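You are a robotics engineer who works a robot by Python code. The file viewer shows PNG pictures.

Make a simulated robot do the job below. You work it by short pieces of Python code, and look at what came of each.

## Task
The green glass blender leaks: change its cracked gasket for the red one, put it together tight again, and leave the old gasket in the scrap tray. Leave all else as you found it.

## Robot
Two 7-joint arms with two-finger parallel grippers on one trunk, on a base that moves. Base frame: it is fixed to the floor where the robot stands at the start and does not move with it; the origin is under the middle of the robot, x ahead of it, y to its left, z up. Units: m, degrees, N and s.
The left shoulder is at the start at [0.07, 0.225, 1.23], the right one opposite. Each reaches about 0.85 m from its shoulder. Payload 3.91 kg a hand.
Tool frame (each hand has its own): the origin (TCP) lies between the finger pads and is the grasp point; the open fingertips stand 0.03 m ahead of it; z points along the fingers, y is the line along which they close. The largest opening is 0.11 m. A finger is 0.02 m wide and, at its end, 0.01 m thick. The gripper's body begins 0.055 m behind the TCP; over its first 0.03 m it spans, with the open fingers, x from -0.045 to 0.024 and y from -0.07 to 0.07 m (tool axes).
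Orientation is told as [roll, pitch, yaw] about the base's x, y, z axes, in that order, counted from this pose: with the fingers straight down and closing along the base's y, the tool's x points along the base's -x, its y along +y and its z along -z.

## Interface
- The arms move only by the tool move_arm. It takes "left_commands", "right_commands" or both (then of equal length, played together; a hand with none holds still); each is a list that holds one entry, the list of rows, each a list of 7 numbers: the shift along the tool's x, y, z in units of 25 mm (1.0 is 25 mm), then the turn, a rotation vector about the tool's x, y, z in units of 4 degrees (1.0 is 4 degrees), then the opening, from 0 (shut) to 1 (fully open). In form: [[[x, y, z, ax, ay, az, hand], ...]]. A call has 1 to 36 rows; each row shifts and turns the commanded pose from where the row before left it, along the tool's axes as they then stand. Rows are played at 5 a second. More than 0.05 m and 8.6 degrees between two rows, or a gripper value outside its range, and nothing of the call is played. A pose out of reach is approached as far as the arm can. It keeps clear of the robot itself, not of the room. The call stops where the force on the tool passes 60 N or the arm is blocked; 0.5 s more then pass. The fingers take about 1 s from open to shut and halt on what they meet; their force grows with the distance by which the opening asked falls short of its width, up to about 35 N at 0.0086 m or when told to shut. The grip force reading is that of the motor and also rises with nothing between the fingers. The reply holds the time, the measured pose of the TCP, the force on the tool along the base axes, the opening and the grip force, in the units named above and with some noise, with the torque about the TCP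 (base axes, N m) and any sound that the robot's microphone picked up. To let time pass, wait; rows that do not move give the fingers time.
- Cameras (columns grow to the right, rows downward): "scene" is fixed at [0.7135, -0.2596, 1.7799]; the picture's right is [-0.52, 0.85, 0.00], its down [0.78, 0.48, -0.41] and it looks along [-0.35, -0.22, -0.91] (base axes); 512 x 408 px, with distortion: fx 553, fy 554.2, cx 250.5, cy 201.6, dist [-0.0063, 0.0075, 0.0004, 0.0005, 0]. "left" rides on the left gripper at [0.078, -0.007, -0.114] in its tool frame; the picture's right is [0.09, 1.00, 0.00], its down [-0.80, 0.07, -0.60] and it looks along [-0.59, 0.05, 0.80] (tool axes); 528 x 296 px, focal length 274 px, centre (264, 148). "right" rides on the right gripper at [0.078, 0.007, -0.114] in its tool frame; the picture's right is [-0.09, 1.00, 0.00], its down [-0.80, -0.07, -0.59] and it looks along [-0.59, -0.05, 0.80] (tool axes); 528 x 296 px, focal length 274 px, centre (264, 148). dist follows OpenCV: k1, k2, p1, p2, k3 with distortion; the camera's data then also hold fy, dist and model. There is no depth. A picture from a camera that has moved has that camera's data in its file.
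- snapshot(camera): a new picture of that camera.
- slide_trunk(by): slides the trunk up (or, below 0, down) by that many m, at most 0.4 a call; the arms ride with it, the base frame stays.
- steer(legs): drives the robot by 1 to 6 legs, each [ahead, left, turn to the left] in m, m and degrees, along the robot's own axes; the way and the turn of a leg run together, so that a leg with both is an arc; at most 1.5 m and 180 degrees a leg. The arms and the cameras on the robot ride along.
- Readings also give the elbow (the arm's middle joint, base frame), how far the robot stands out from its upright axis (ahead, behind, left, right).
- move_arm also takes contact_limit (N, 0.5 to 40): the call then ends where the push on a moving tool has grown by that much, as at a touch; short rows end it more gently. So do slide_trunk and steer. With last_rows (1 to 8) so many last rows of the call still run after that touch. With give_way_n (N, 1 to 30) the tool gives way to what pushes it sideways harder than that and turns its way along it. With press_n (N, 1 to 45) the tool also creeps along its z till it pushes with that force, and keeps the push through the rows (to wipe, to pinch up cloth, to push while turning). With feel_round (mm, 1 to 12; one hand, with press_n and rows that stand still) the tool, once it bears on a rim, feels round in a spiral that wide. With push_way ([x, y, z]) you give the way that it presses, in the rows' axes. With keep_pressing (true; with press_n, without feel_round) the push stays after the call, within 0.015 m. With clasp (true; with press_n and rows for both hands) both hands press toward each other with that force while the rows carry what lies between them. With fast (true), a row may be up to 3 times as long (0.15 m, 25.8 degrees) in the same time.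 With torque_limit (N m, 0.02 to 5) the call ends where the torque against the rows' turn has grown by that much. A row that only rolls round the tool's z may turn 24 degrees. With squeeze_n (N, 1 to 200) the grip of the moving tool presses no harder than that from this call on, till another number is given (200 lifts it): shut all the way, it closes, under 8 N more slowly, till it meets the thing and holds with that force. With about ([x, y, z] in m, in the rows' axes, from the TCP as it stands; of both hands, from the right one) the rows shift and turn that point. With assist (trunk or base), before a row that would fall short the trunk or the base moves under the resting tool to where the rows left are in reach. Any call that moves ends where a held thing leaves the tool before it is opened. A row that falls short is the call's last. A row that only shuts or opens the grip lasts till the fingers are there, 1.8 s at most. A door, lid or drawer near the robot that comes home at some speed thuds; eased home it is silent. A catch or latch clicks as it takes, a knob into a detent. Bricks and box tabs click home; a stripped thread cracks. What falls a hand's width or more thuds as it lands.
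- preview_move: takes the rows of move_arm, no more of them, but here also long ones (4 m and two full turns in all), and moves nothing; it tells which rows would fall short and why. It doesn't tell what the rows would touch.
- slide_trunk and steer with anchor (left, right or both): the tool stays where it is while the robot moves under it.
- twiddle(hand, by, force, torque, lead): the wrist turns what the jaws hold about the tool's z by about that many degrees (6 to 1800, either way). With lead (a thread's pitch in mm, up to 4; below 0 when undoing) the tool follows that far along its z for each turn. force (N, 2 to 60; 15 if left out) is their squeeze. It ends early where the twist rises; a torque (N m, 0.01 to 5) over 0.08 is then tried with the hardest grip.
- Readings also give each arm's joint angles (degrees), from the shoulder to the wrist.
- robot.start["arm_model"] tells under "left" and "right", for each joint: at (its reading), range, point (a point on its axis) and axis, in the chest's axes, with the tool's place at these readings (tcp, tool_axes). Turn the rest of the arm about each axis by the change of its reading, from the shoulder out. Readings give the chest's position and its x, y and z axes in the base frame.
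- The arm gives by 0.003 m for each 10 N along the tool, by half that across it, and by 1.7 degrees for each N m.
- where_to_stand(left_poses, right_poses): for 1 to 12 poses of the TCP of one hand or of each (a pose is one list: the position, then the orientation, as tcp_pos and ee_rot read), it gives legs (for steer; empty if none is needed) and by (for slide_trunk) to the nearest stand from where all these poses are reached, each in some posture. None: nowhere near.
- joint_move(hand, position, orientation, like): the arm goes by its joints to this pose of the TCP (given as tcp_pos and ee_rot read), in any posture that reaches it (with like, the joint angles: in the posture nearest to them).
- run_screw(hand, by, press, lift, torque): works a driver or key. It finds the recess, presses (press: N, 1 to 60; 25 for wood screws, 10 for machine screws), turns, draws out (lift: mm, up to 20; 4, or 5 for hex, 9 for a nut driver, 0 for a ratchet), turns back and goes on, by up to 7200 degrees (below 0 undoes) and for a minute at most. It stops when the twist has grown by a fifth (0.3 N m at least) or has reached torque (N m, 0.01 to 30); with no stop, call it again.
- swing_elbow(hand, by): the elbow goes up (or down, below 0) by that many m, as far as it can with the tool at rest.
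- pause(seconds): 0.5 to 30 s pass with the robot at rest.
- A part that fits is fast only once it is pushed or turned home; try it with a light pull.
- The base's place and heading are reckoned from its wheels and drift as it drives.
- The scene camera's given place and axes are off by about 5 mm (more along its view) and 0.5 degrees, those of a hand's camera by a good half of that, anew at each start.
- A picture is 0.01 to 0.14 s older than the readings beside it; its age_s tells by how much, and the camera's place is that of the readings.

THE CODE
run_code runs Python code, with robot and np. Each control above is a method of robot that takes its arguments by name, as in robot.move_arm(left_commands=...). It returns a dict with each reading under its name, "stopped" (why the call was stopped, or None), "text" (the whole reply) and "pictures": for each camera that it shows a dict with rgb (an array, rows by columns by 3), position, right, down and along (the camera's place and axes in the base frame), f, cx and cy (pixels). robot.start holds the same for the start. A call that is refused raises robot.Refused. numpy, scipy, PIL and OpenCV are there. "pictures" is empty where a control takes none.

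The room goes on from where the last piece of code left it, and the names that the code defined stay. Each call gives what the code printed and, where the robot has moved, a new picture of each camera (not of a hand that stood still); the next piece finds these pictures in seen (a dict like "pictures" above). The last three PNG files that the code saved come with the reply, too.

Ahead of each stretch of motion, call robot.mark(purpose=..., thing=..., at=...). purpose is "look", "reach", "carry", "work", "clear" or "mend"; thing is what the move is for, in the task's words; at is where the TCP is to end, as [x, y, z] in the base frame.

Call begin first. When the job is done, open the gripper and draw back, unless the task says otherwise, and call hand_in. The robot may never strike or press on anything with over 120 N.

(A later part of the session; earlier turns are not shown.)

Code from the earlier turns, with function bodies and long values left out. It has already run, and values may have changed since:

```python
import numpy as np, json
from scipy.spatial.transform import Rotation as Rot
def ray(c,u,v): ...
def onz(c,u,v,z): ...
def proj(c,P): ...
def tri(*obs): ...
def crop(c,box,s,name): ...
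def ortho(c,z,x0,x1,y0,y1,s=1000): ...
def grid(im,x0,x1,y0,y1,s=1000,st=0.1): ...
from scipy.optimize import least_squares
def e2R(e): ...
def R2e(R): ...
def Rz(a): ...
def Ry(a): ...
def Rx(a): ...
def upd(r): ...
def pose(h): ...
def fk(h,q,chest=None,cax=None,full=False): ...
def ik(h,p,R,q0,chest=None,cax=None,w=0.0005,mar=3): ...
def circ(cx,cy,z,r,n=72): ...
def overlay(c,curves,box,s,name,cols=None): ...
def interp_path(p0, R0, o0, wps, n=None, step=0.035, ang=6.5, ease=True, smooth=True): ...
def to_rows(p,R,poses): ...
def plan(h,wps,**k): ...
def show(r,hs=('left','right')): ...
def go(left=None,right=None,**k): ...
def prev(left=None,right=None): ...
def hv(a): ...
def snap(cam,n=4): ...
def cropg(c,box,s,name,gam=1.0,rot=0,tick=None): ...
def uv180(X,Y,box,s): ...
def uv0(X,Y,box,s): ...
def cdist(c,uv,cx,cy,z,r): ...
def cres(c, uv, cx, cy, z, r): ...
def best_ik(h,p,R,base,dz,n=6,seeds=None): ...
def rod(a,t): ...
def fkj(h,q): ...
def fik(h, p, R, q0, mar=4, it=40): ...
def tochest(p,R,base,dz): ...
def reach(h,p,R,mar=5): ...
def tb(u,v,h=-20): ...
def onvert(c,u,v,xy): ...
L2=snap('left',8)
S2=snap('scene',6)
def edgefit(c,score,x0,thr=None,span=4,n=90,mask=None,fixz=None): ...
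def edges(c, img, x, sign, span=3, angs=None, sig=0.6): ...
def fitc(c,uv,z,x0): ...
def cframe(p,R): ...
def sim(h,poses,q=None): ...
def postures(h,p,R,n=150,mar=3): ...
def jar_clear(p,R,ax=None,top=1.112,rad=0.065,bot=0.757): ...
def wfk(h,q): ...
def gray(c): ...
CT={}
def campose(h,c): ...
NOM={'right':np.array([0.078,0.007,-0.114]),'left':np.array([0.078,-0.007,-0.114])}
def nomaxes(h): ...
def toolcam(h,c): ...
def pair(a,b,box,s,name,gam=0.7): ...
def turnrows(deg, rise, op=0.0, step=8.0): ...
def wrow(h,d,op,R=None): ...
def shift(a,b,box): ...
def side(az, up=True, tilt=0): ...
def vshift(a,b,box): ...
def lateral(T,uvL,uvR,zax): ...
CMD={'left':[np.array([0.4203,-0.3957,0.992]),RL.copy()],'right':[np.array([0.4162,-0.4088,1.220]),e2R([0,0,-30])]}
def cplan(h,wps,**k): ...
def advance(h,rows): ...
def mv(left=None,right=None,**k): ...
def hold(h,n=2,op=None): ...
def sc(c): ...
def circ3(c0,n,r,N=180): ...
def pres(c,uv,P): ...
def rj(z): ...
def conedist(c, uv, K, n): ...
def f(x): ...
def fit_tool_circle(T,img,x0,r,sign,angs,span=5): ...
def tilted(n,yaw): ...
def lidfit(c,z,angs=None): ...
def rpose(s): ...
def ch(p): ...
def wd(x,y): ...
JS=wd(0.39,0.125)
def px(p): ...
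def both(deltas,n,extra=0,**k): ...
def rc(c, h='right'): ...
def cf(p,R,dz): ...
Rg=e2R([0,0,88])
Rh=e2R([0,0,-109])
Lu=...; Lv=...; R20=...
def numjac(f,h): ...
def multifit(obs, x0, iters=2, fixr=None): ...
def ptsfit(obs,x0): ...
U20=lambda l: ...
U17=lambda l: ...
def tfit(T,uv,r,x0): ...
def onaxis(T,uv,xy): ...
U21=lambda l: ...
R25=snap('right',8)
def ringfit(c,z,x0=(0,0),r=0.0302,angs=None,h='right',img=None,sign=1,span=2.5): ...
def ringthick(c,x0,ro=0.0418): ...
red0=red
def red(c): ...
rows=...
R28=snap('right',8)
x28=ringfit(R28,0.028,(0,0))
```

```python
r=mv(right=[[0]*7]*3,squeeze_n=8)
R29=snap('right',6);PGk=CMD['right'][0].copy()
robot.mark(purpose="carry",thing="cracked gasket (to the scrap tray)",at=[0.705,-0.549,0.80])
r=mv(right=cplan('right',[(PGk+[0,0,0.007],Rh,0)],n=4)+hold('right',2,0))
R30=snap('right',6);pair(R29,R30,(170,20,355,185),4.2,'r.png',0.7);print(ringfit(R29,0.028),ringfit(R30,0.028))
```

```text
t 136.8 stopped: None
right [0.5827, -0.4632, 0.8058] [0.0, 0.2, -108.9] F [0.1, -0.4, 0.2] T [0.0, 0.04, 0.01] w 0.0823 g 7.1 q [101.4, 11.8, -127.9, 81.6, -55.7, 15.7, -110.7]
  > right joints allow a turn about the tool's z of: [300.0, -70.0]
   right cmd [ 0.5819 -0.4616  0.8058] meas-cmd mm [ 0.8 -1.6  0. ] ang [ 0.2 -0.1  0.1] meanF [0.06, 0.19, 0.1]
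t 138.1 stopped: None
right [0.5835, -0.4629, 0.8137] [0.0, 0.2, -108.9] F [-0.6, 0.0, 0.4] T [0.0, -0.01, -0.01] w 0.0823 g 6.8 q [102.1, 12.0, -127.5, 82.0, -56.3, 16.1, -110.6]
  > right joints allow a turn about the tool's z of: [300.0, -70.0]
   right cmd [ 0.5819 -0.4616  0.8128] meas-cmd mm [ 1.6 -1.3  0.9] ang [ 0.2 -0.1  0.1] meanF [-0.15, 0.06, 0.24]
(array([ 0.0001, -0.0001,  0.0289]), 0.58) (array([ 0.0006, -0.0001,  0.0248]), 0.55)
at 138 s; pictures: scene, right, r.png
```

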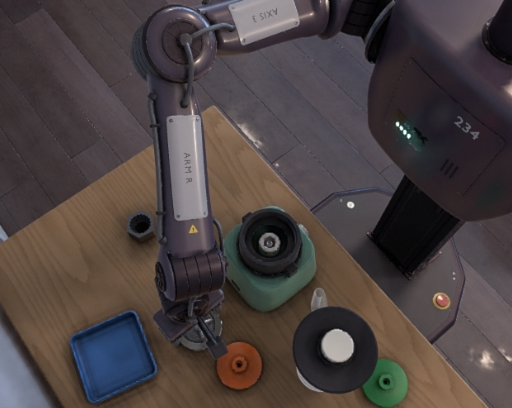

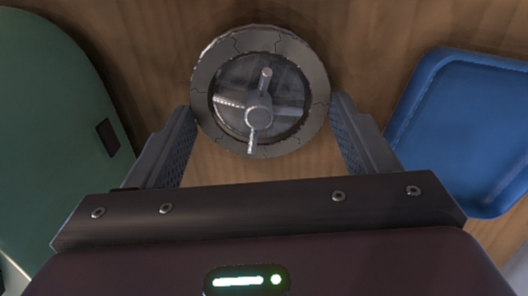

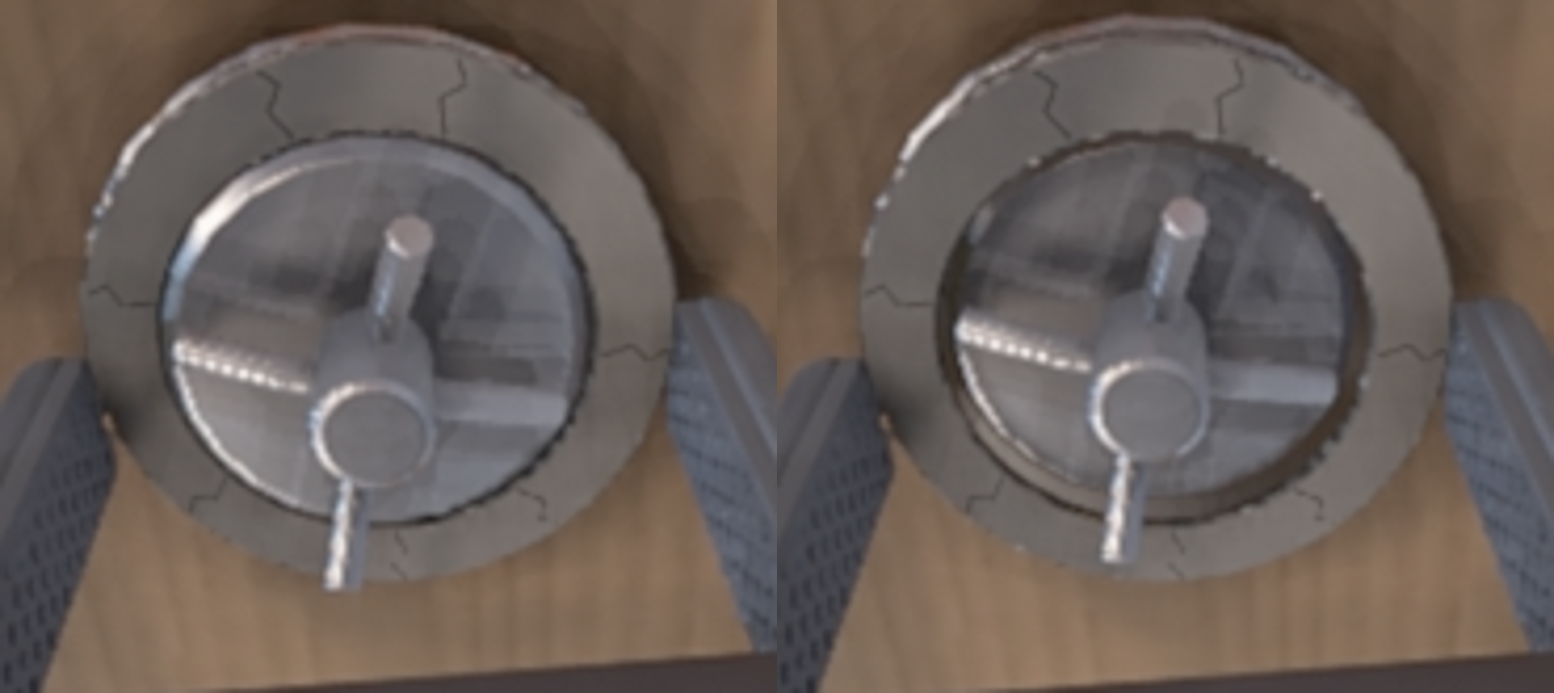

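```python
cropg(R25,(340,20,528,230),6,'r.png',0.7)
TC=np.array([onz(sc(S2),*p,0.782) for p in [(134,310),(69,340),(89,404),(159,373)]]);TR=TC.mean(0)[:2];print(TR)
sq=np.vstack([TC,TC[:1]])
overlay(rc(R25),[sq,circ(*TR,0.765,0.0415)],(340,20,528,230),6,'r.png')
print('floor/table',onz(rc(R25),430,42,0.782),onz(rc(R20),460,80,0.782),TC[0])
def lean(yaw,tilt,az):
    ax=np.cross([0,0,-1.],hv(az));return Rot.from_rotvec(ax*np.radians(tilt)).as_matrix()@e2R([0,0,yaw])
for tilt in (0,5,8,11):
    Rt=lean(-168,tilt,-10);ring=np.r_[TR-0.004*hv(-10)[:2],0.772];pt=ring-Rt[:,2]*0.03
    wr=[(PGk+[0,0,0.045],Rh,0),(pt+[-0.03,0.02,0.045],Rt,0),(pt+[0,0,0.025],Rt,0),(pt,Rt,0)]
    print(tilt,pt);prev(right=cplan('right',wr,step=0.02))
```

```text
[ 0.7096 -0.5522]
floor/table [ 0.6813 -0.4688  0.782 ] [ 0.6181 -0.5617  0.782 ] [ 0.6245 -0.569   0.782 ]
0 [ 0.7057 -0.5515  0.802 ]
right hand would fall short: row 15 (row 15: joint 3 at its end (1 is at the shoulder); short by 0.012 m and 0.0 degrees; another posture of the arm reaches the last pose; with assist the robot looks for a place from which the rows are in reach)
5 [ 0.7031 -0.5511  0.8019]
every row is in reach
8 [ 0.7016 -0.5508  0.8017]
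every row is in reach
11 [ 0.7    -0.5506  0.8014]
every row is in reach
at 138 s; pictures: scene, r.png
```

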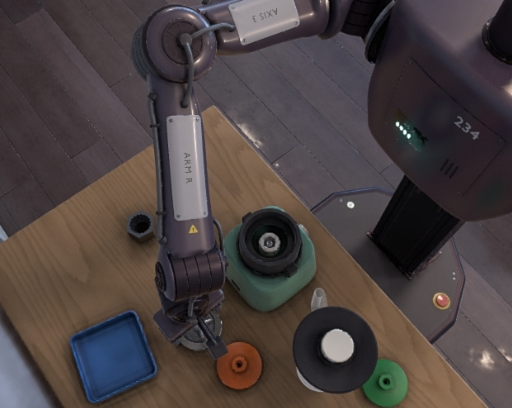

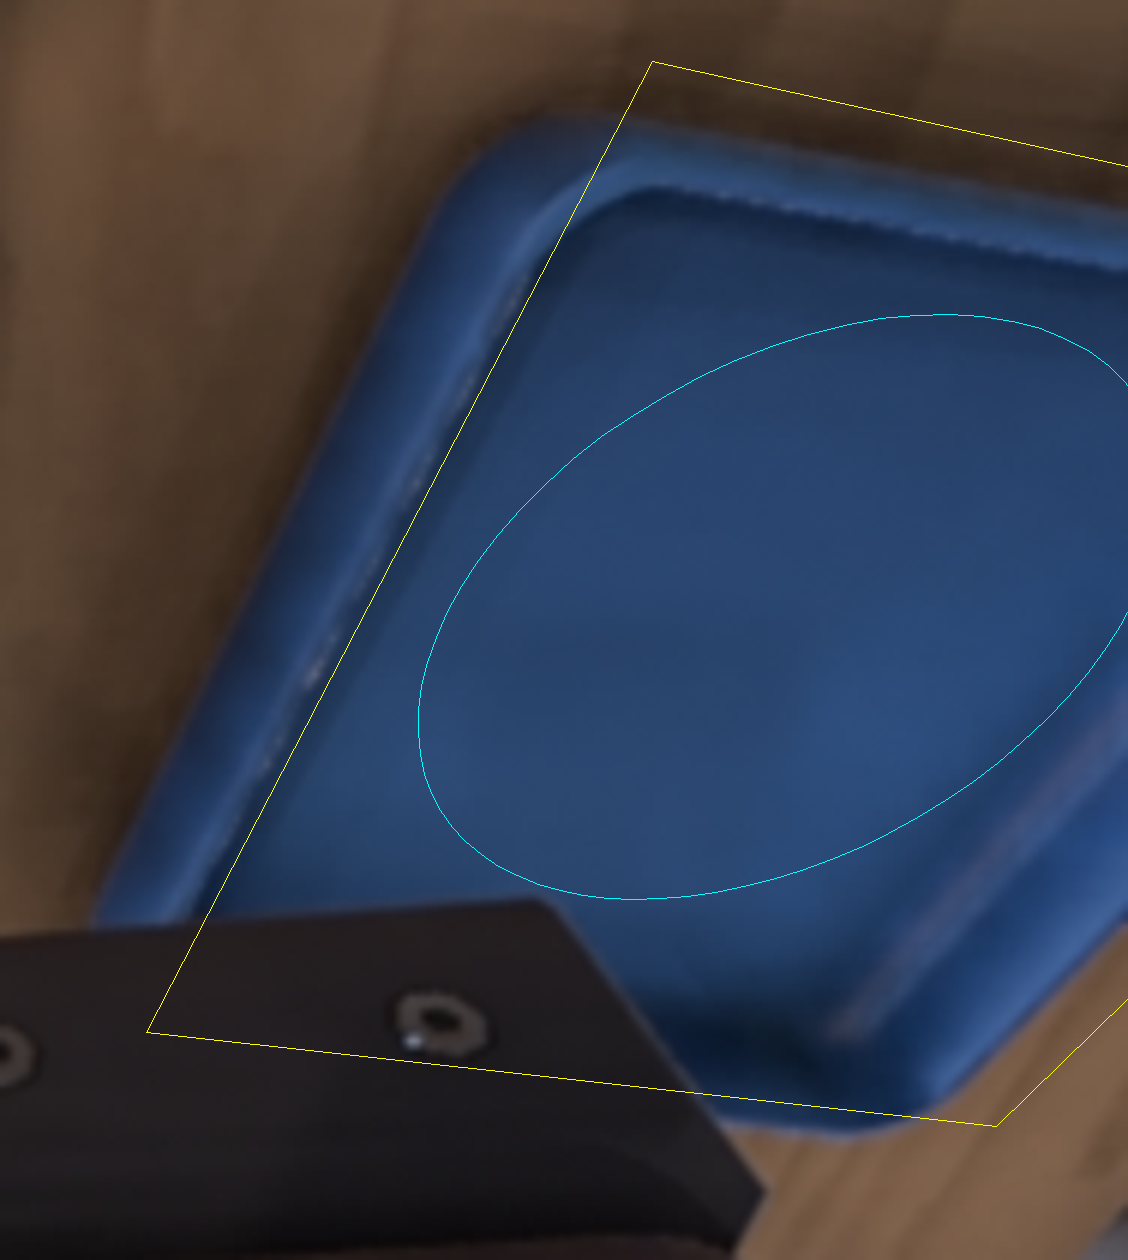

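```python
TR=np.array([0.7045,-0.554])
Rt=lean(-168,6,-10);pt=np.r_[TR,0.772]-Rt[:,2]*0.03
wr=[(PGk+[0,0,0.032],Rh,0),(PGk+[0.004,-0.003,0.048],Rh,0),(pt+[-0.03,0.02,0.048],Rt,0),(pt+[0,0,0.022],Rt,0)]
rows=cplan('right',wr,step=0.018);prev(right=rows)
r=mv(right=rows+hold('right',1,0))
R31=snap('right',6);cropg(R31,(110,0,420,200),4.5,'r.png',0.7)
Sq=snap('scene',6)
```

```text
every row is in reach
t 142.3 stopped: None
right [0.7023, -0.5533, 0.8248] [2.2, 5.9, -167.4] F [0.6, -0.2, 0.1] T [-0.02, -0.01, -0.02] w 0.0823 g 6.7 q [91.3, 2.2, -124.5, 37.5, -62.1, 24.3, -79.9]
  > right joints allow a turn about the tool's z of: [290.0, -110.0]
   right cmd [ 0.7014 -0.5535  0.8238] meas-cmd mm [0.9 0.2 1. ] ang [ 0.1 -0.3  0.5] meanF None
at 142 s; pictures: scene, right, r.png
```

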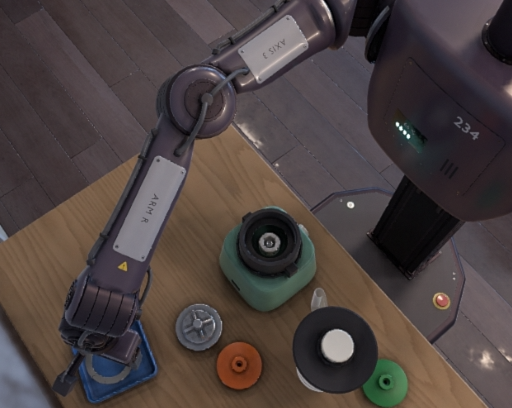

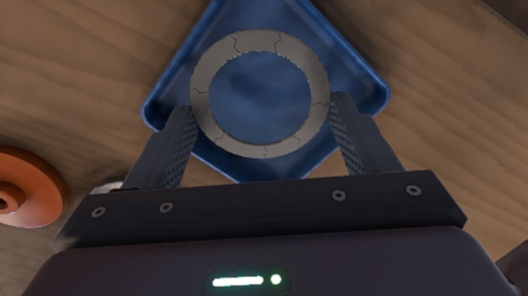

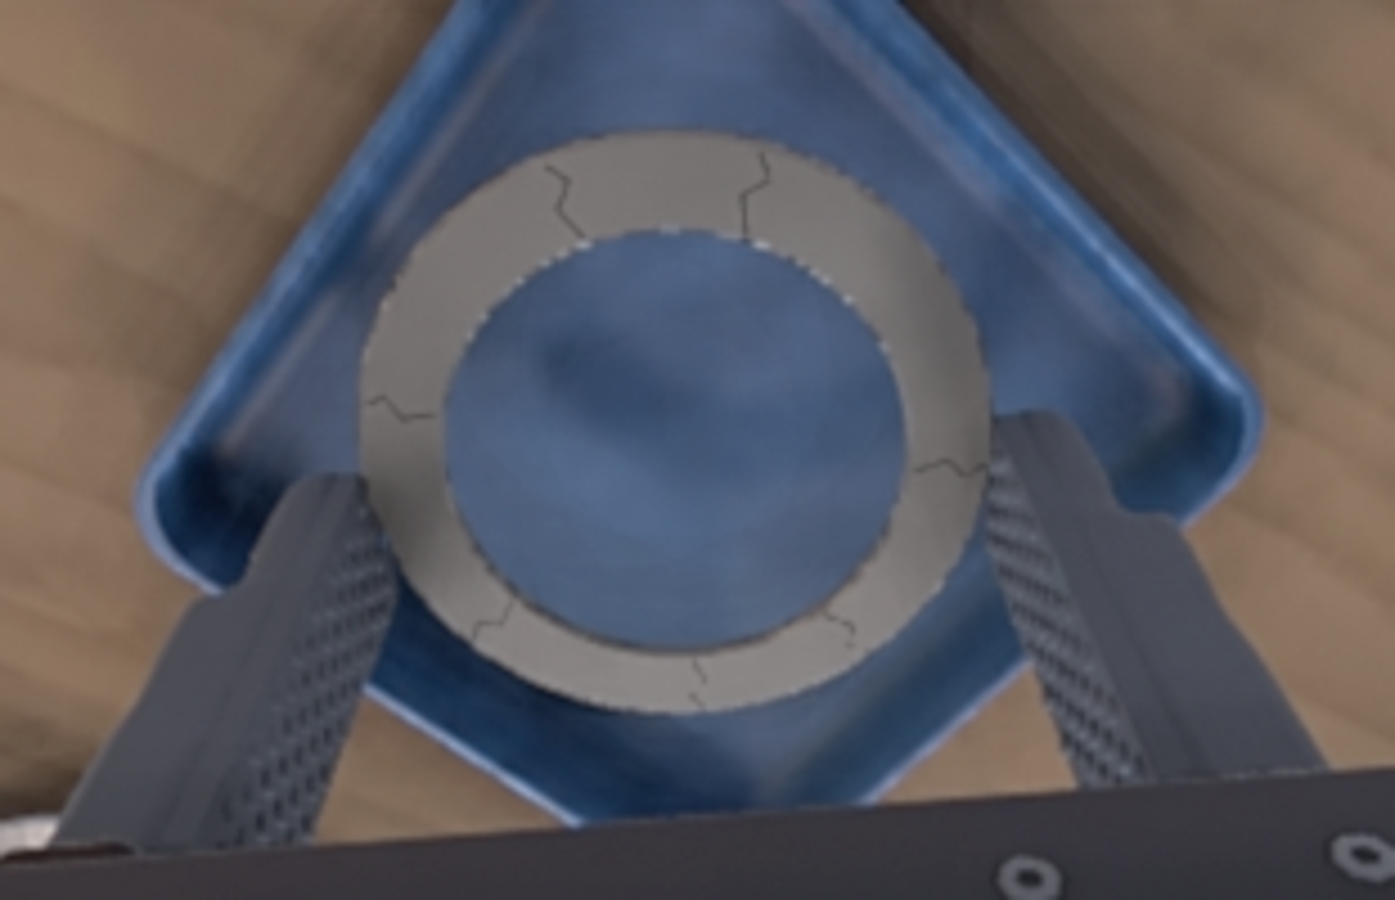

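```python
p,R=CMD['right'];q=p+R@np.array([0,0.0035,0])
r=mv(right=cplan('right',[(q+[0,0,-0.008],R,0),(q+[0,0,-0.0235],R,0)],n=8),contact_limit=2.5)
CMD['right'][1]=R
robot.mark(purpose="clear",thing="cracked gasket (left in the scrap tray)",at=[0.53,-0.73,0.95])
p=CMD['right'][0]
r=mv(right=[[0,0,0,0,0,0,0.84]]*2+to_rows(p,R,interp_path(p,R,0.84,[(p+[-0.002,0,0.045],R,0.84)],n=4)))
R32=snap('right',4);cropg(R32,(110,0,420,200),4,'r.png',0.7)
```

```text
t 144.4 stopped: None
right [0.7027, -0.5576, 0.7999] [2.3, 5.7, -168.0] F [0.4, -0.9, -0.5] T [0.0, 0.0, 0.01] w 0.0823 g 6.9 q [87.8, 0.1, -126.5, 32.4, -60.0, 25.7, -80.4]
  > right joints allow a turn about the tool's z of: [270.0, -110.0]
   right cmd [ 0.7021 -0.5569  0.8005] meas-cmd mm [ 0.6 -0.7 -0.6] ang [-0.  -0.1 -0.1] meanF None
t 146.5 stopped: None
right [0.7009, -0.5574, 0.8466] [2.3, 5.7, -168.0] F [0.4, 0.4, 0.0] T [-0.01, 0.01, 0.03] w 0.0919 g 0.1 q [93.9, 3.7, -123.5, 40.0, -64.0, 24.3, -79.7]
  > right joints allow a turn about the tool's z of: [290.0, -110.0]
   right cmd [ 0.7001 -0.5569  0.8455] meas-cmd mm [ 0.8 -0.5  1.1] ang [-0.  -0.1 -0.1] meanF None
at 146 s; pictures: scene, right, r.png
```

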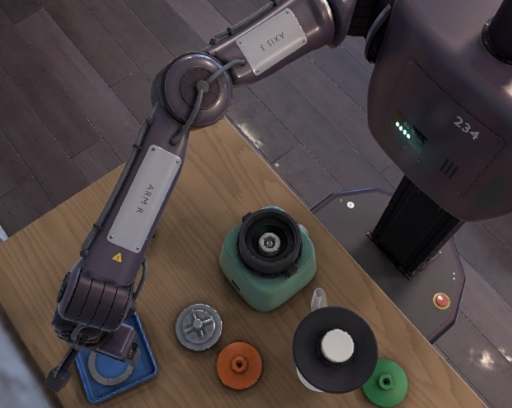

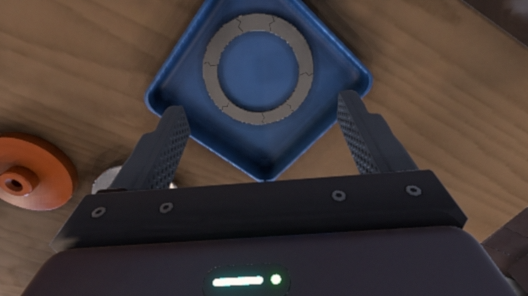

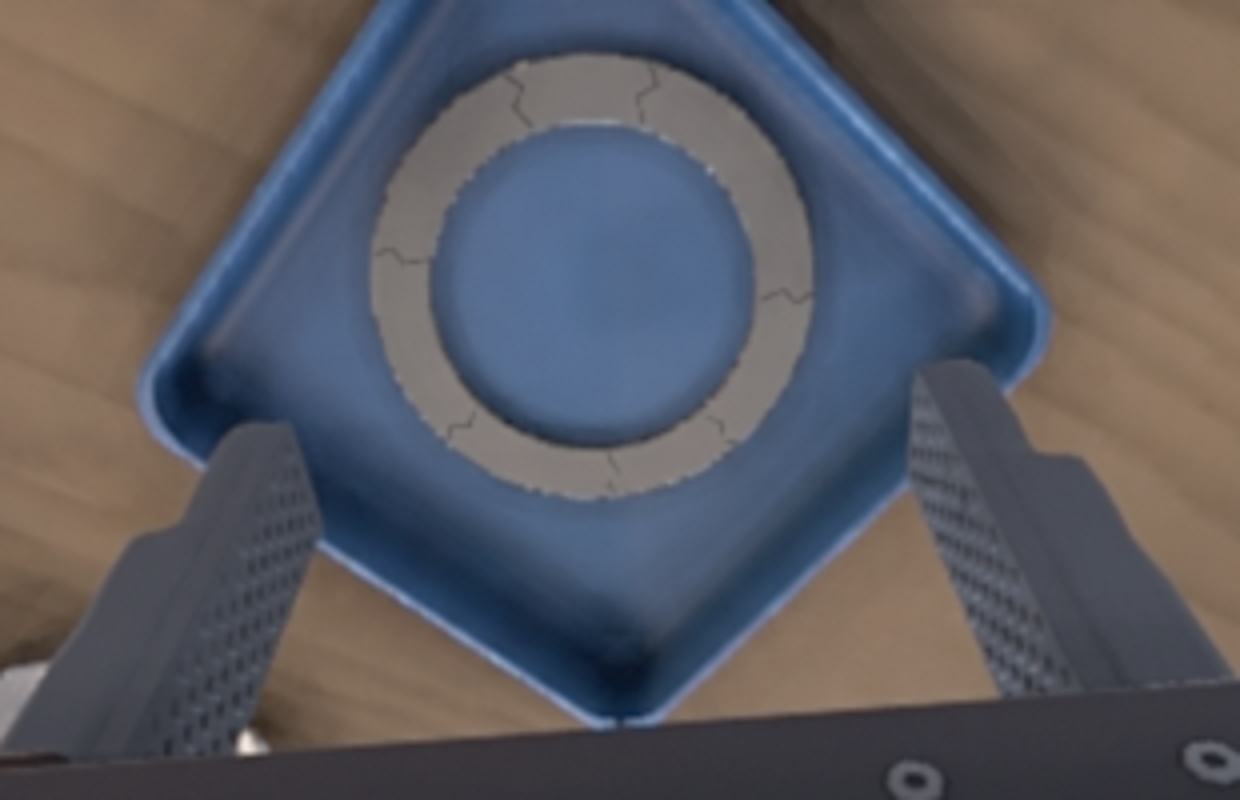

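```python
CT['left']=(NOM['left']+np.array([0.0002,-0.0007,0]),nomaxes('left'))
red=red0
p,R=CMD['left'];x=np.array([-0.0050,-0.0033,0.1441])
tl=p+R@(x-[0,0,0.041])
L=cplan('left',[(np.r_[tl[:2],0.86],Rg,0.88),(tl,Rg,0.86)],n=12)
Rr=cplan('right',[(np.array([0.66,-0.61,0.90]),e2R([0,2,-160]),0.6),(np.array([0.53,-0.73,0.94]),e2R([0,0,-145]),0.28)],n=12)
p_=prev(left=L,right=Rr)
robot.mark(purpose="reach",thing="red gasket",at=[float(tl[0]),float(tl[1]),0.799])
r=mv(left=L+hold('left',1,0.86),right=Rr+hold('right',1,0.28))
def redfit(c,x0):
    T=toolcam('left',c);im=red(c)
    eo=edges(T,im,[*x0,0.0418],-1,span=6,angs=np.arange(90,271,3));ei=edges(T,im,[*x0,0.0304],1,span=6,angs=np.arange(-90,91,3))
    f=lambda x:np.r_[cres(T,eo,*x,0.0418),cres(T,ei,*x,0.0304)];s=least_squares(f,np.array(x0,float),jac=numjac(f,2e-4),x_scale=.001,loss='soft_l1',f_scale=.25);return s.x,round(float(np.abs(s.fun).mean()),2)
Lw=snap('left',8);xw=redfit(Lw,[0,0,0.041]);print(xw)
overlay(toolcam('left',Lw),[circ(*xw[0],0.0418),circ(*xw[0],0.0304)],(150,0,380,185),5.5,'l.png')
```

```text
every row is in reach
t 150.5 stopped: None
left [0.8494, 0.0873, 0.8124] [0.2, 0.2, 87.6] F [0.3, 0.0, -0.5] T [0.0, -0.02, 0.02] w 0.095 g 0.1 q [88.3, 35.3, -140.2, 25.9, -59.9, 43.7, -158.4]
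right [0.5286, -0.7311, 0.9401] [-0.1, 0.0, -144.9] F [-0.1, 0.2, -0.1] T [-0.01, -0.04, -0.02] w 0.0432 g 0.2 q [118.0, 40.6, -133.0, 76.1, -71.6, 25.9, -113.8]
  > left joints allow a turn about the tool's z of: [20.0, -340.0]
  > right joints allow a turn about the tool's z of: [290.0, -60.0]
   left cmd [0.8485 0.0913 0.8119] meas-cmd mm [ 0.9 -4.   0.5] ang [-0.2  0.2 -0.4] meanF None
   right cmd [ 0.53 -0.73  0.94] meas-cmd mm [-1.4 -1.1  0.1] ang [0.1 0.1 0.1] meanF None
(array([-0.0015,  0.0011,  0.0405]), 0.19)
at 151 s; pictures: scene, right, left, l.png
```

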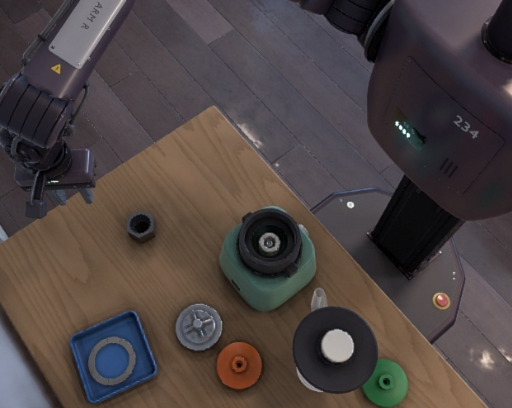

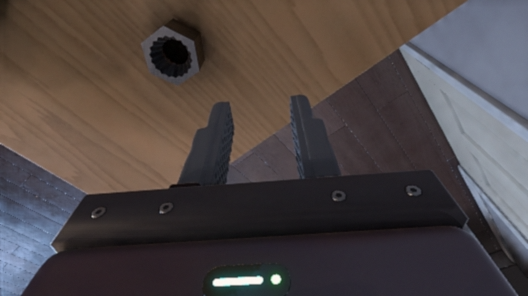

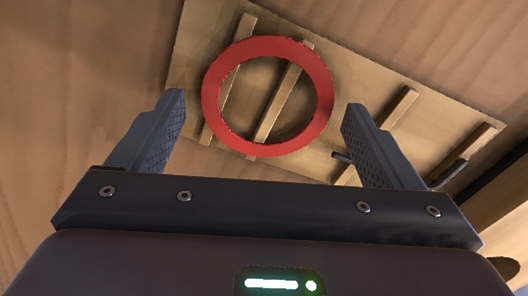

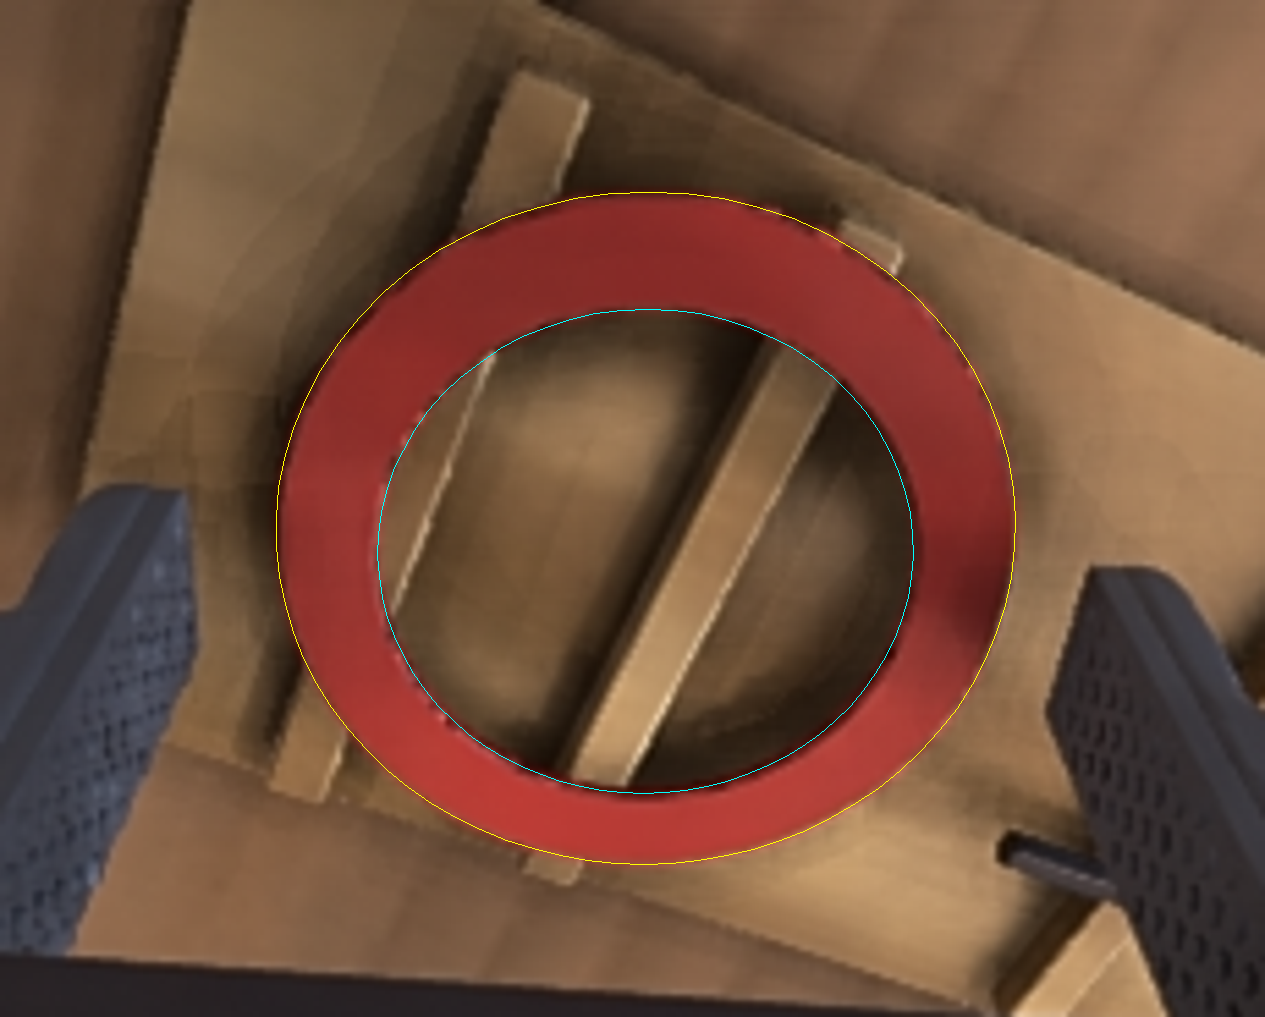

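```python
p,R=CMD['left'];x=xw[0]
r=mv(left=cplan('left',[(p+R@np.array([x[0],x[1],0.006]),R,0.86),(p+R@np.array([x[0],x[1],x[2]-0.0272]),R,0.85)],n=5)+hold('left',2,0.85))
Lx=snap('left',8);xx=redfit(Lx,[0,0,0.027]);print(xx)
```

```text
t 153.3 stopped: None
left [0.8473, 0.0896, 0.7985] [0.2, -0.3, 87.9] F [0.1, 0.5, 0.1] T [0.03, -0.01, -0.02] w 0.094 g 0.1 q [86.3, 35.0, -139.9, 24.9, -58.2, 43.6, -157.1]
  > left joints allow a turn about the tool's z of: [20.0, -330.0]
   left cmd [0.8474 0.0928 0.7986] meas-cmd mm [-0.1 -3.2 -0.1] ang [ 0.3  0.2 -0.1] meanF [-0.31, -0.08, 0.14]
(array([ 0.0004, -0.0003,  0.0267]), 0.2)
at 153 s; pictures: scene, right, left
```

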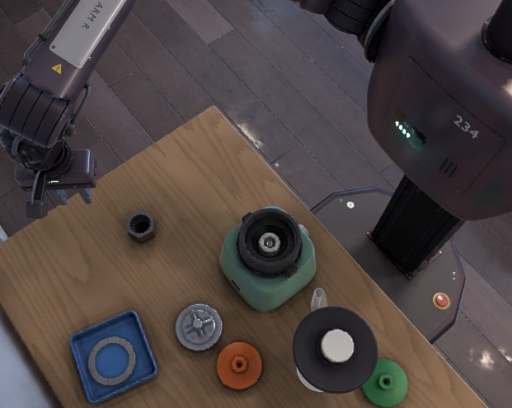

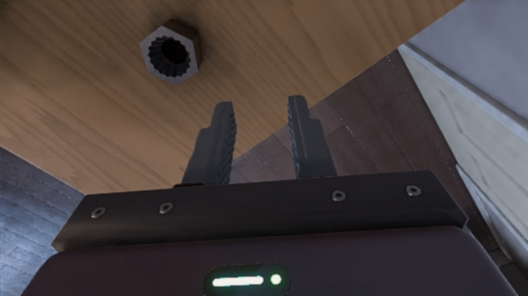

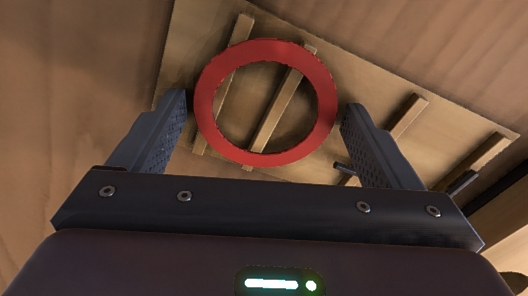

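```python
r=mv(left=[[0]*7]*3,squeeze_n=8)
PN=CMD['left'][0].copy()
robot.mark(purpose="carry",thing="red gasket (onto the blade plate)",at=[0.581,-0.461,0.807])
r=mv(left=cplan('left',[(PN+[0,0,0.03],Rg,0)],n=5)+hold('left',1,0))
Ly=snap('left',8);print(redfit(Ly,[0,0,0.027]))
Sr=snap('scene',6);BU=onz(sc(Sr),199.5,326.5,0.785);print(BU,onz(rc(R30),*uv0(1150-777,408,(170,20),4.2),0.80))
BUxy=np.array([0.582,-0.461]);Rp=e2R([0,0,76])
wl=[(np.array([0.835,0.092,0.92]),Rg,0),(np.array([0.72,0.06,1.02]),Rg,0),(np.array([0.655,-0.18,1.045]),e2R([0,0,84]),0),(np.array([0.60,-0.41,1.0]),Rp,0),(np.r_[BUxy,0.93],Rp,0),(np.r_[BUxy,0.86],Rp,0)]
rows=cplan('left',wl,step=0.03);print(len(rows));prev(left=rows)
o=sim('left',interp_path(*CMD['left'],0,wl));print(o[-1],max(e for q,e in o))
```

```text
t 154.8 stopped: None
left [0.8482, 0.0883, 0.7988] [0.2, 0.2, 87.8] F [-0.3, -0.6, 1.3] T [0.0, -0.01, 0.03] w 0.0833 g 5.4 q [86.1, 34.8, -140.4, 24.3, -57.9, 44.7, -157.0]
  > left joints allow a turn about the tool's z of: [20.0, -330.0]
   left cmd [0.8474 0.0928 0.7986] meas-cmd mm [ 0.8 -4.5  0.2] ang [-0.2  0.2 -0.2] meanF [-0.17, -0.05, 0.47]
t 156.3 stopped: None
left [0.8478, 0.0889, 0.8303] [0.3, 0.2, 87.8] F [0.2, -0.4, -0.8] T [0.0, -0.01, 0.01] w 0.0833 g 5.2 q [91.6, 36.9, -140.0, 28.9, -62.1, 42.5, -159.2]
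  > left joints allow a turn about the tool's z of: [20.0, -340.0]
   left cmd [0.8474 0.0928 0.8286] meas-cmd mm [ 0.4 -3.9  1.7] ang [-0.2  0.3 -0.2] meanF None
(array([ 0.0001, -0.    ,  0.0268]), 0.25)
[ 0.5871 -0.4501  0.785 ] [ 0.5829 -0.4571  0.8   ]
32
left hand would fall short: row 9, 10 (row 9: joint 3, 5 at its end (1 is at the shoulder); short by 0.007 m and 0.0 degrees; another posture of the arm reaches the last pose; with assist the robot looks for a place from which the rows are in reach)
(array([ 104.377 ,  -12.3848, -126.0939,   63.3203,  -59.8446,   29.3096,  -94.3533]), np.float64(2.3504342326877277e-06)) 0.013022315379321083
at 156 s; pictures: scene, left
```

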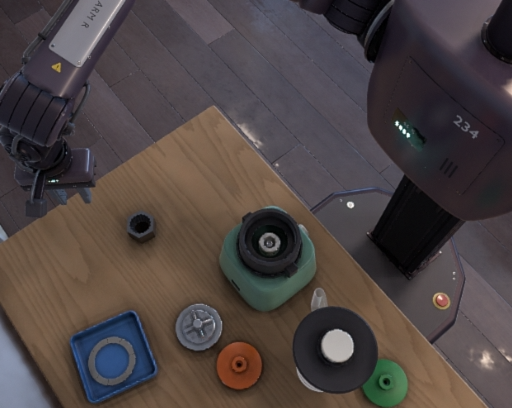

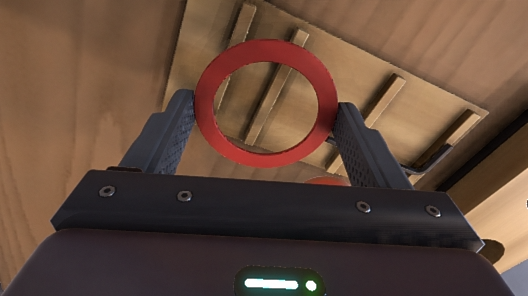

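```python
BUxy=np.array([0.583,-0.458]);ok=None
for mid in ([0.72,0.03,0.985],[0.73,0.03,0.97],[0.71,0.01,0.975]):
    wl=[(np.array([0.832,0.09,0.915]),Rg,0),(np.array(mid),Rg,0),(np.array([0.66,-0.17,1.04]),e2R([0,0,84]),0),(np.array([0.603,-0.40,1.005]),Rp,0),(np.r_[BUxy,0.93],Rp,0),(np.r_[BUxy,0.86],Rp,0)]
    ps=interp_path(*CMD['left'],0,wl,step=0.03);rows=to_rows(*CMD['left'],ps)
    cl=[min(jar_clear(p,R,ax=a,top=t,rad=rd) for p,R,o in ps) for a,t,rd in ((JS,0.982,0.065),(np.array([0.783,-0.077]),0.965,0.005),(np.array([0.80,-0.03]),0.965,0.005),(np.array([0.792,0.208]),0.888,0.033))]
    print(np.round(cl,3));p_=prev(left=rows)
    if 'every row' in p_['text'] and min(cl)>0.02: ok=rows;break
if ok:
    r=mv(left=ok+hold('left',1,0))
    Lz=snap('left',8);print(redfit(Lz,[0,0,0.027]));cropg(Lz,(170,0,360,180),6,'l.png',0.7)
```

```text
[0.016 0.037 0.023 0.037]
every row is in reach
[0.016 0.029 0.023 0.037]
every row is in reach
[0.016 0.032 0.023 0.037]
every row is in reach
at 156 s; pictures: scene
```

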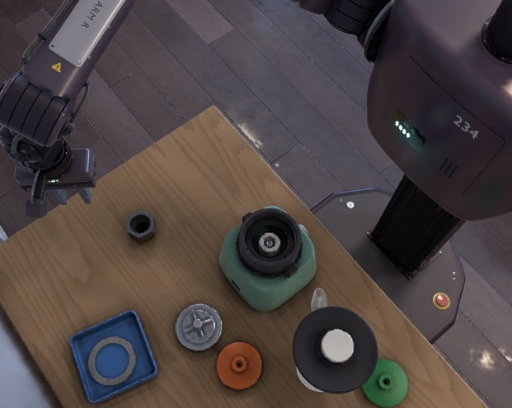

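```python
wl=[(np.array([0.832,0.09,0.915]),Rg,0),(np.array([0.72,0.03,0.985]),Rg,0),(np.array([0.662,-0.17,1.05]),e2R([0,0,84]),0),(np.array([0.612,-0.39,1.025]),Rp,0),(np.r_[BUxy,0.93],Rp,0),(np.r_[BUxy,0.86],Rp,0)]
ps=interp_path(*CMD['left'],0,wl,step=0.03);rows=to_rows(*CMD['left'],ps)
cl=[min(jar_clear(p,R,ax=a,top=t,rad=rd) for p,R,o in ps) for a,t,rd in ((JS,0.982,0.065),(np.array([0.783,-0.077]),0.965,0.005),(np.array([0.80,-0.03]),0.965,0.005))]
print(np.round(cl,3),len(rows));p_=prev(left=rows)
if 'every row' in p_['text'] and min(cl)>0.02:
    r=mv(left=rows+hold('left',1,0));print(r['left_elbow'])
    Lz=snap('left',8);print(redfit(Lz,[0,0,0.027]));cropg(Lz,(170,0,360,180),6,'l.png',0.7)
```

```text
[0.03  0.04  0.023] 31
every row is in reach
t 163.7 stopped: None
left [0.5821, -0.4614, 0.8617] [0.1, 0.0, 75.9] F [0.4, 0.9, -0.3] T [0.01, 0.0, 0.02] w 0.0833 g 5.7 q [105.0, -10.9, -125.4, 65.4, -59.8, 28.5, -94.2]
  > left joints allow a turn about the tool's z of: [100.0, -280.0]
   left cmd [ 0.583 -0.458  0.86 ] meas-cmd mm [-0.9 -3.4  1.7] ang [ 0.   0.1 -0.1] meanF None
[0.5004, -0.1913, 1.2362]
(array([ 0.    , -0.0001,  0.027 ]), 0.34)
at 164 s; pictures: scene, left, l.png
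```

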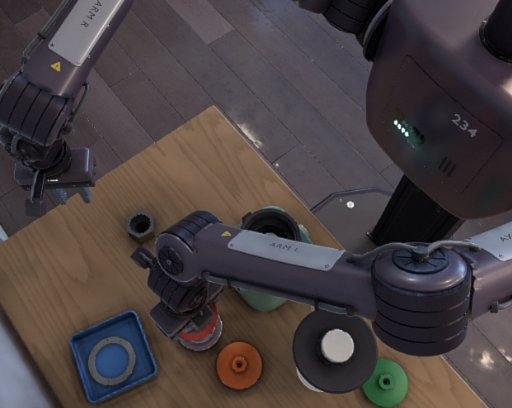

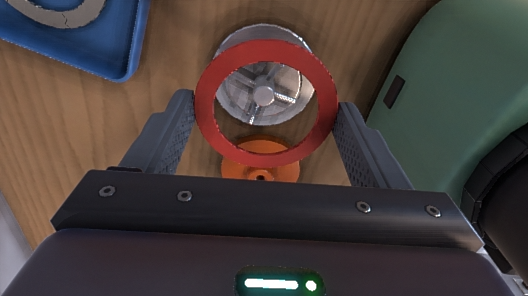

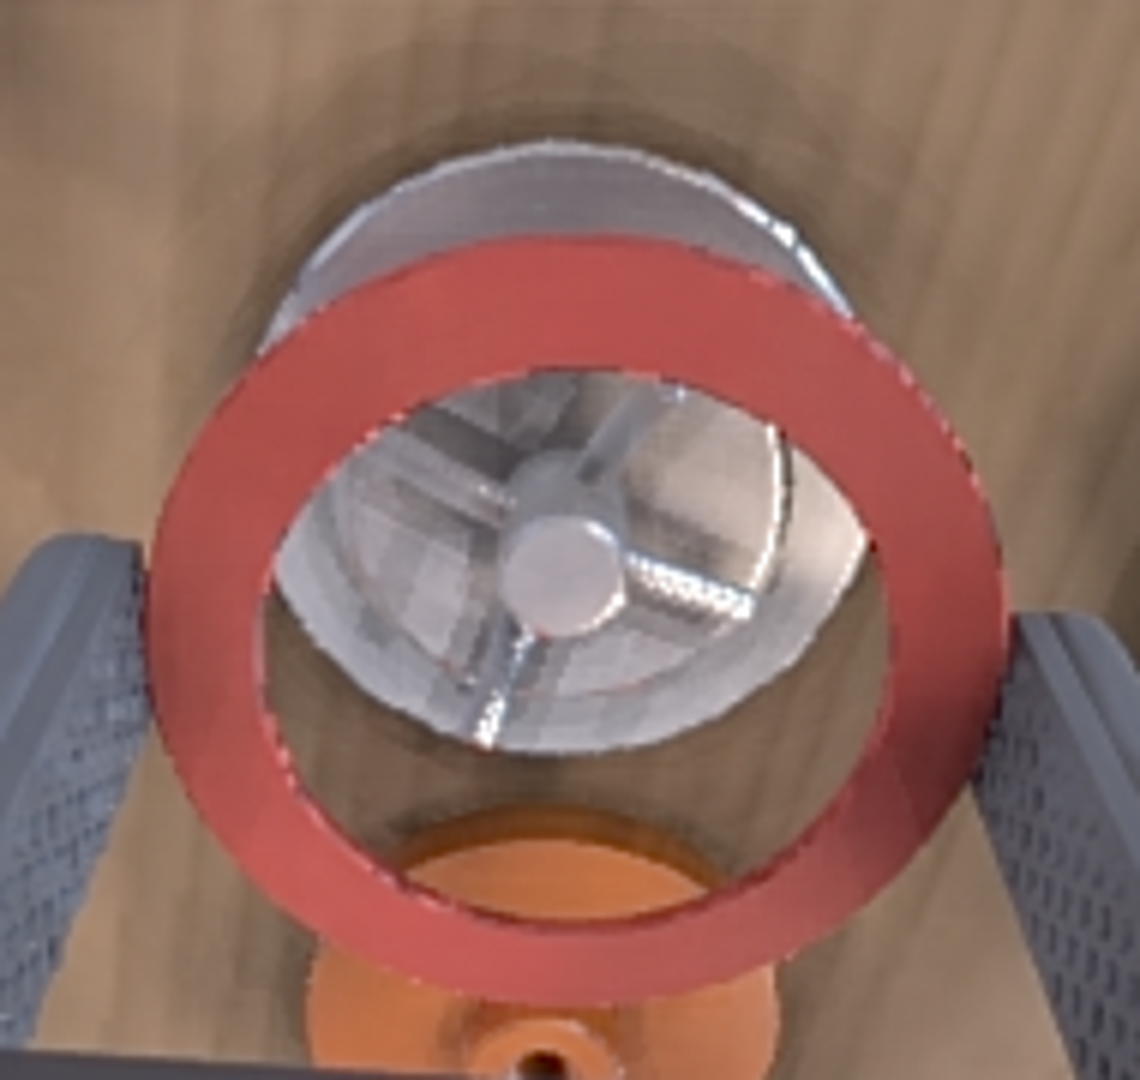

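```python
T=toolcam('left',Lz);bz=(170,0,360,180);UZ=lambda l:[uv0(*q,bz,6) for q in l]
def blue(c):
    a=c['rgb'].astype(float)+5;return 255*a[...,2]/a.sum(2)
fl,e=tfit(T,UZ([(263,345),(380,197),(560,143),(740,197),(850,315),(272,572),(380,700),(560,757),(740,705),(870,550)]),0.042,[0,0,0.085]);print(fl,e)
print('hub',onaxis(T,uv0(562,576,bz,6),fl))
p,R=CMD['left']
t1=p+R@np.array([fl[0],fl[1],fl[2]-0.03-0.030])
r=mv(left=cplan('left',[(t1,R,0)],n=5)+hold('left',2,0))
LA=snap('left',8);cropg(LA,(170,0,360,180),6,'l.png',0.7)
```

```text
[-0.0074 -0.0006  0.0924] 0.2
hub [-0.0074 -0.0007  0.0651]
t 165.2 stopped: None
left [0.5842, -0.4539, 0.8305] [0.1, 0.0, 75.9] F [-0.3, -0.3, 0.1] T [0.03, -0.03, 0.0] w 0.0833 g 6.1 q [100.9, -10.1, -125.9, 64.6, -59.0, 25.0, -95.4]
  > left joints allow a turn about the tool's z of: [90.0, -280.0]
   left cmd [ 0.5853 -0.451   0.8276] meas-cmd mm [-1.1 -2.9  2.9] ang [ 0.   0.1 -0.1] meanF [-0.25, 0.39, 0.1]
at 165 s; pictures: scene, left, l.png
```

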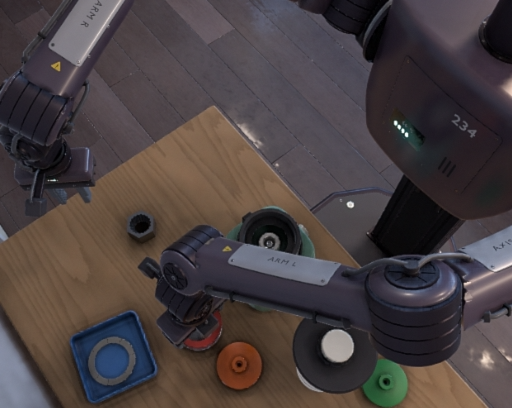

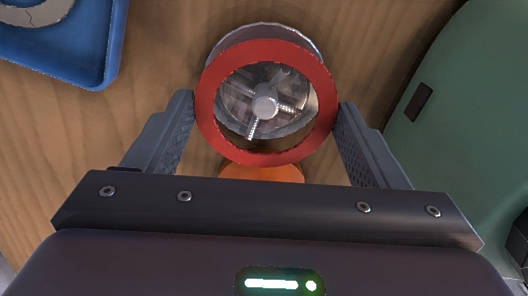

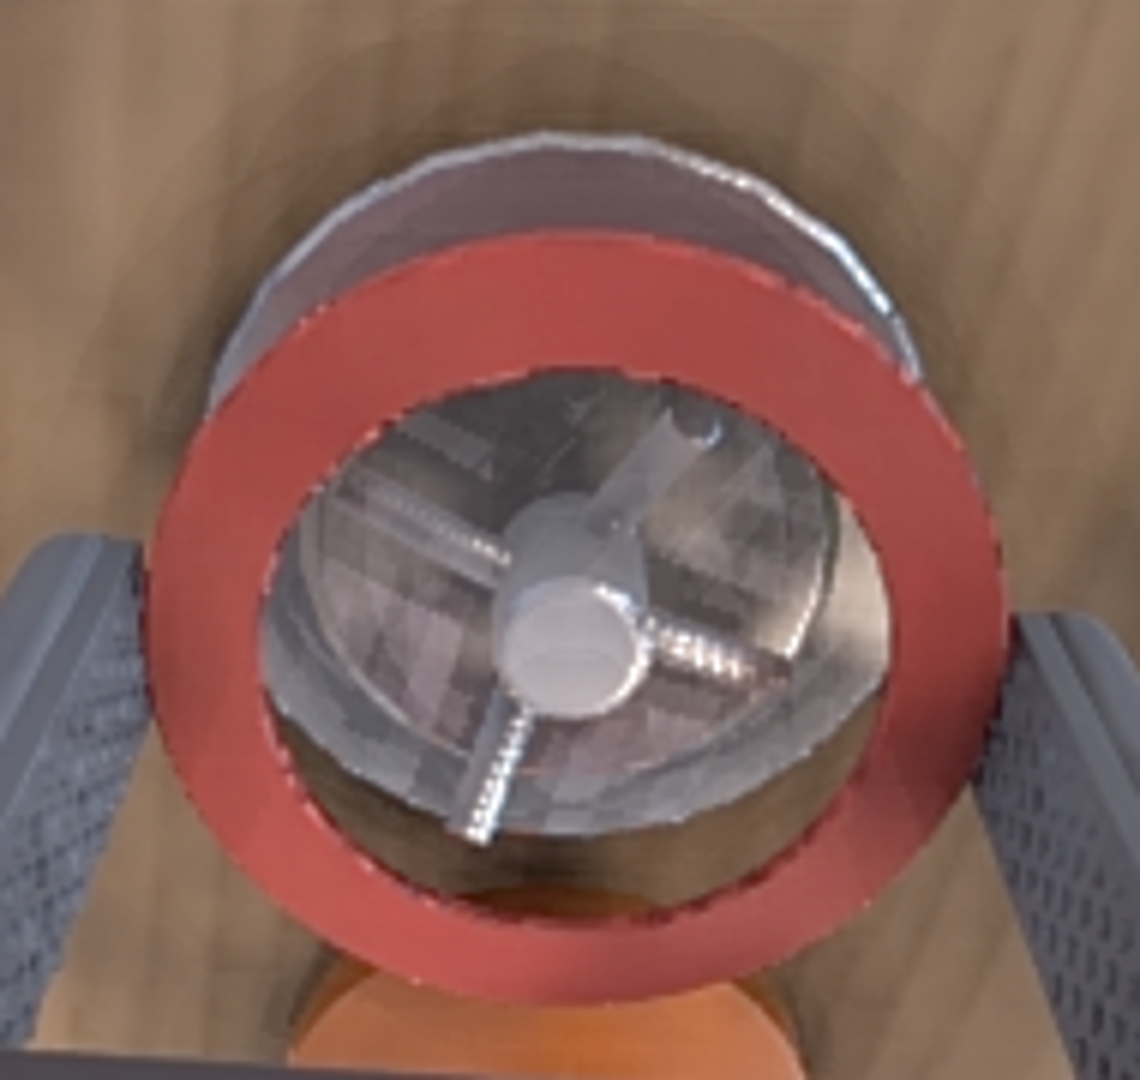

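```python
T=toolcam('left',LA)
fl,e=tfit(T,UZ([(210,400),(270,270),(400,172),(570,132),(760,180),(900,310),(275,708),(380,790),(560,835),(740,797),(880,682)]),0.042,[0,0,0.06]);print(fl,e)
hb=onaxis(T,uv0(572,648,bz,6),fl);print('hub',hb)
p,R=CMD['left']
t1=p+R@np.array([fl[0],fl[1],fl[2]-0.03-0.009])
r=mv(left=cplan('left',[(p+R@np.array([fl[0],fl[1],0.004]),R,0),(t1,R,0)],n=7)+hold('left',2,0))
LB=snap('left',8);cropg(LB,(170,0,360,180),6,'l.png',0.7)
```

```text
[ 0.0007 -0.0005  0.0597] 0.31
hub [ 0.0007 -0.0004  0.032 ]
t 167.1 stopped: None
left [0.5837, -0.4548, 0.8087] [0.1, 0.0, 75.9] F [0.0, -0.4, 0.8] T [0.04, -0.01, -0.02] w 0.0833 g 5.4 q [96.5, -10.4, -124.5, 61.3, -60.4, 21.9, -98.1]
  > left joints allow a turn about the tool's z of: [90.0, -290.0]
   left cmd [ 0.5856 -0.4518  0.8069] meas-cmd mm [-1.9 -3.   1.8] ang [ 0.   0.1 -0.1] meanF [0.43, 0.05, -0.12]
at 167 s; pictures: scene, left, l.png
```

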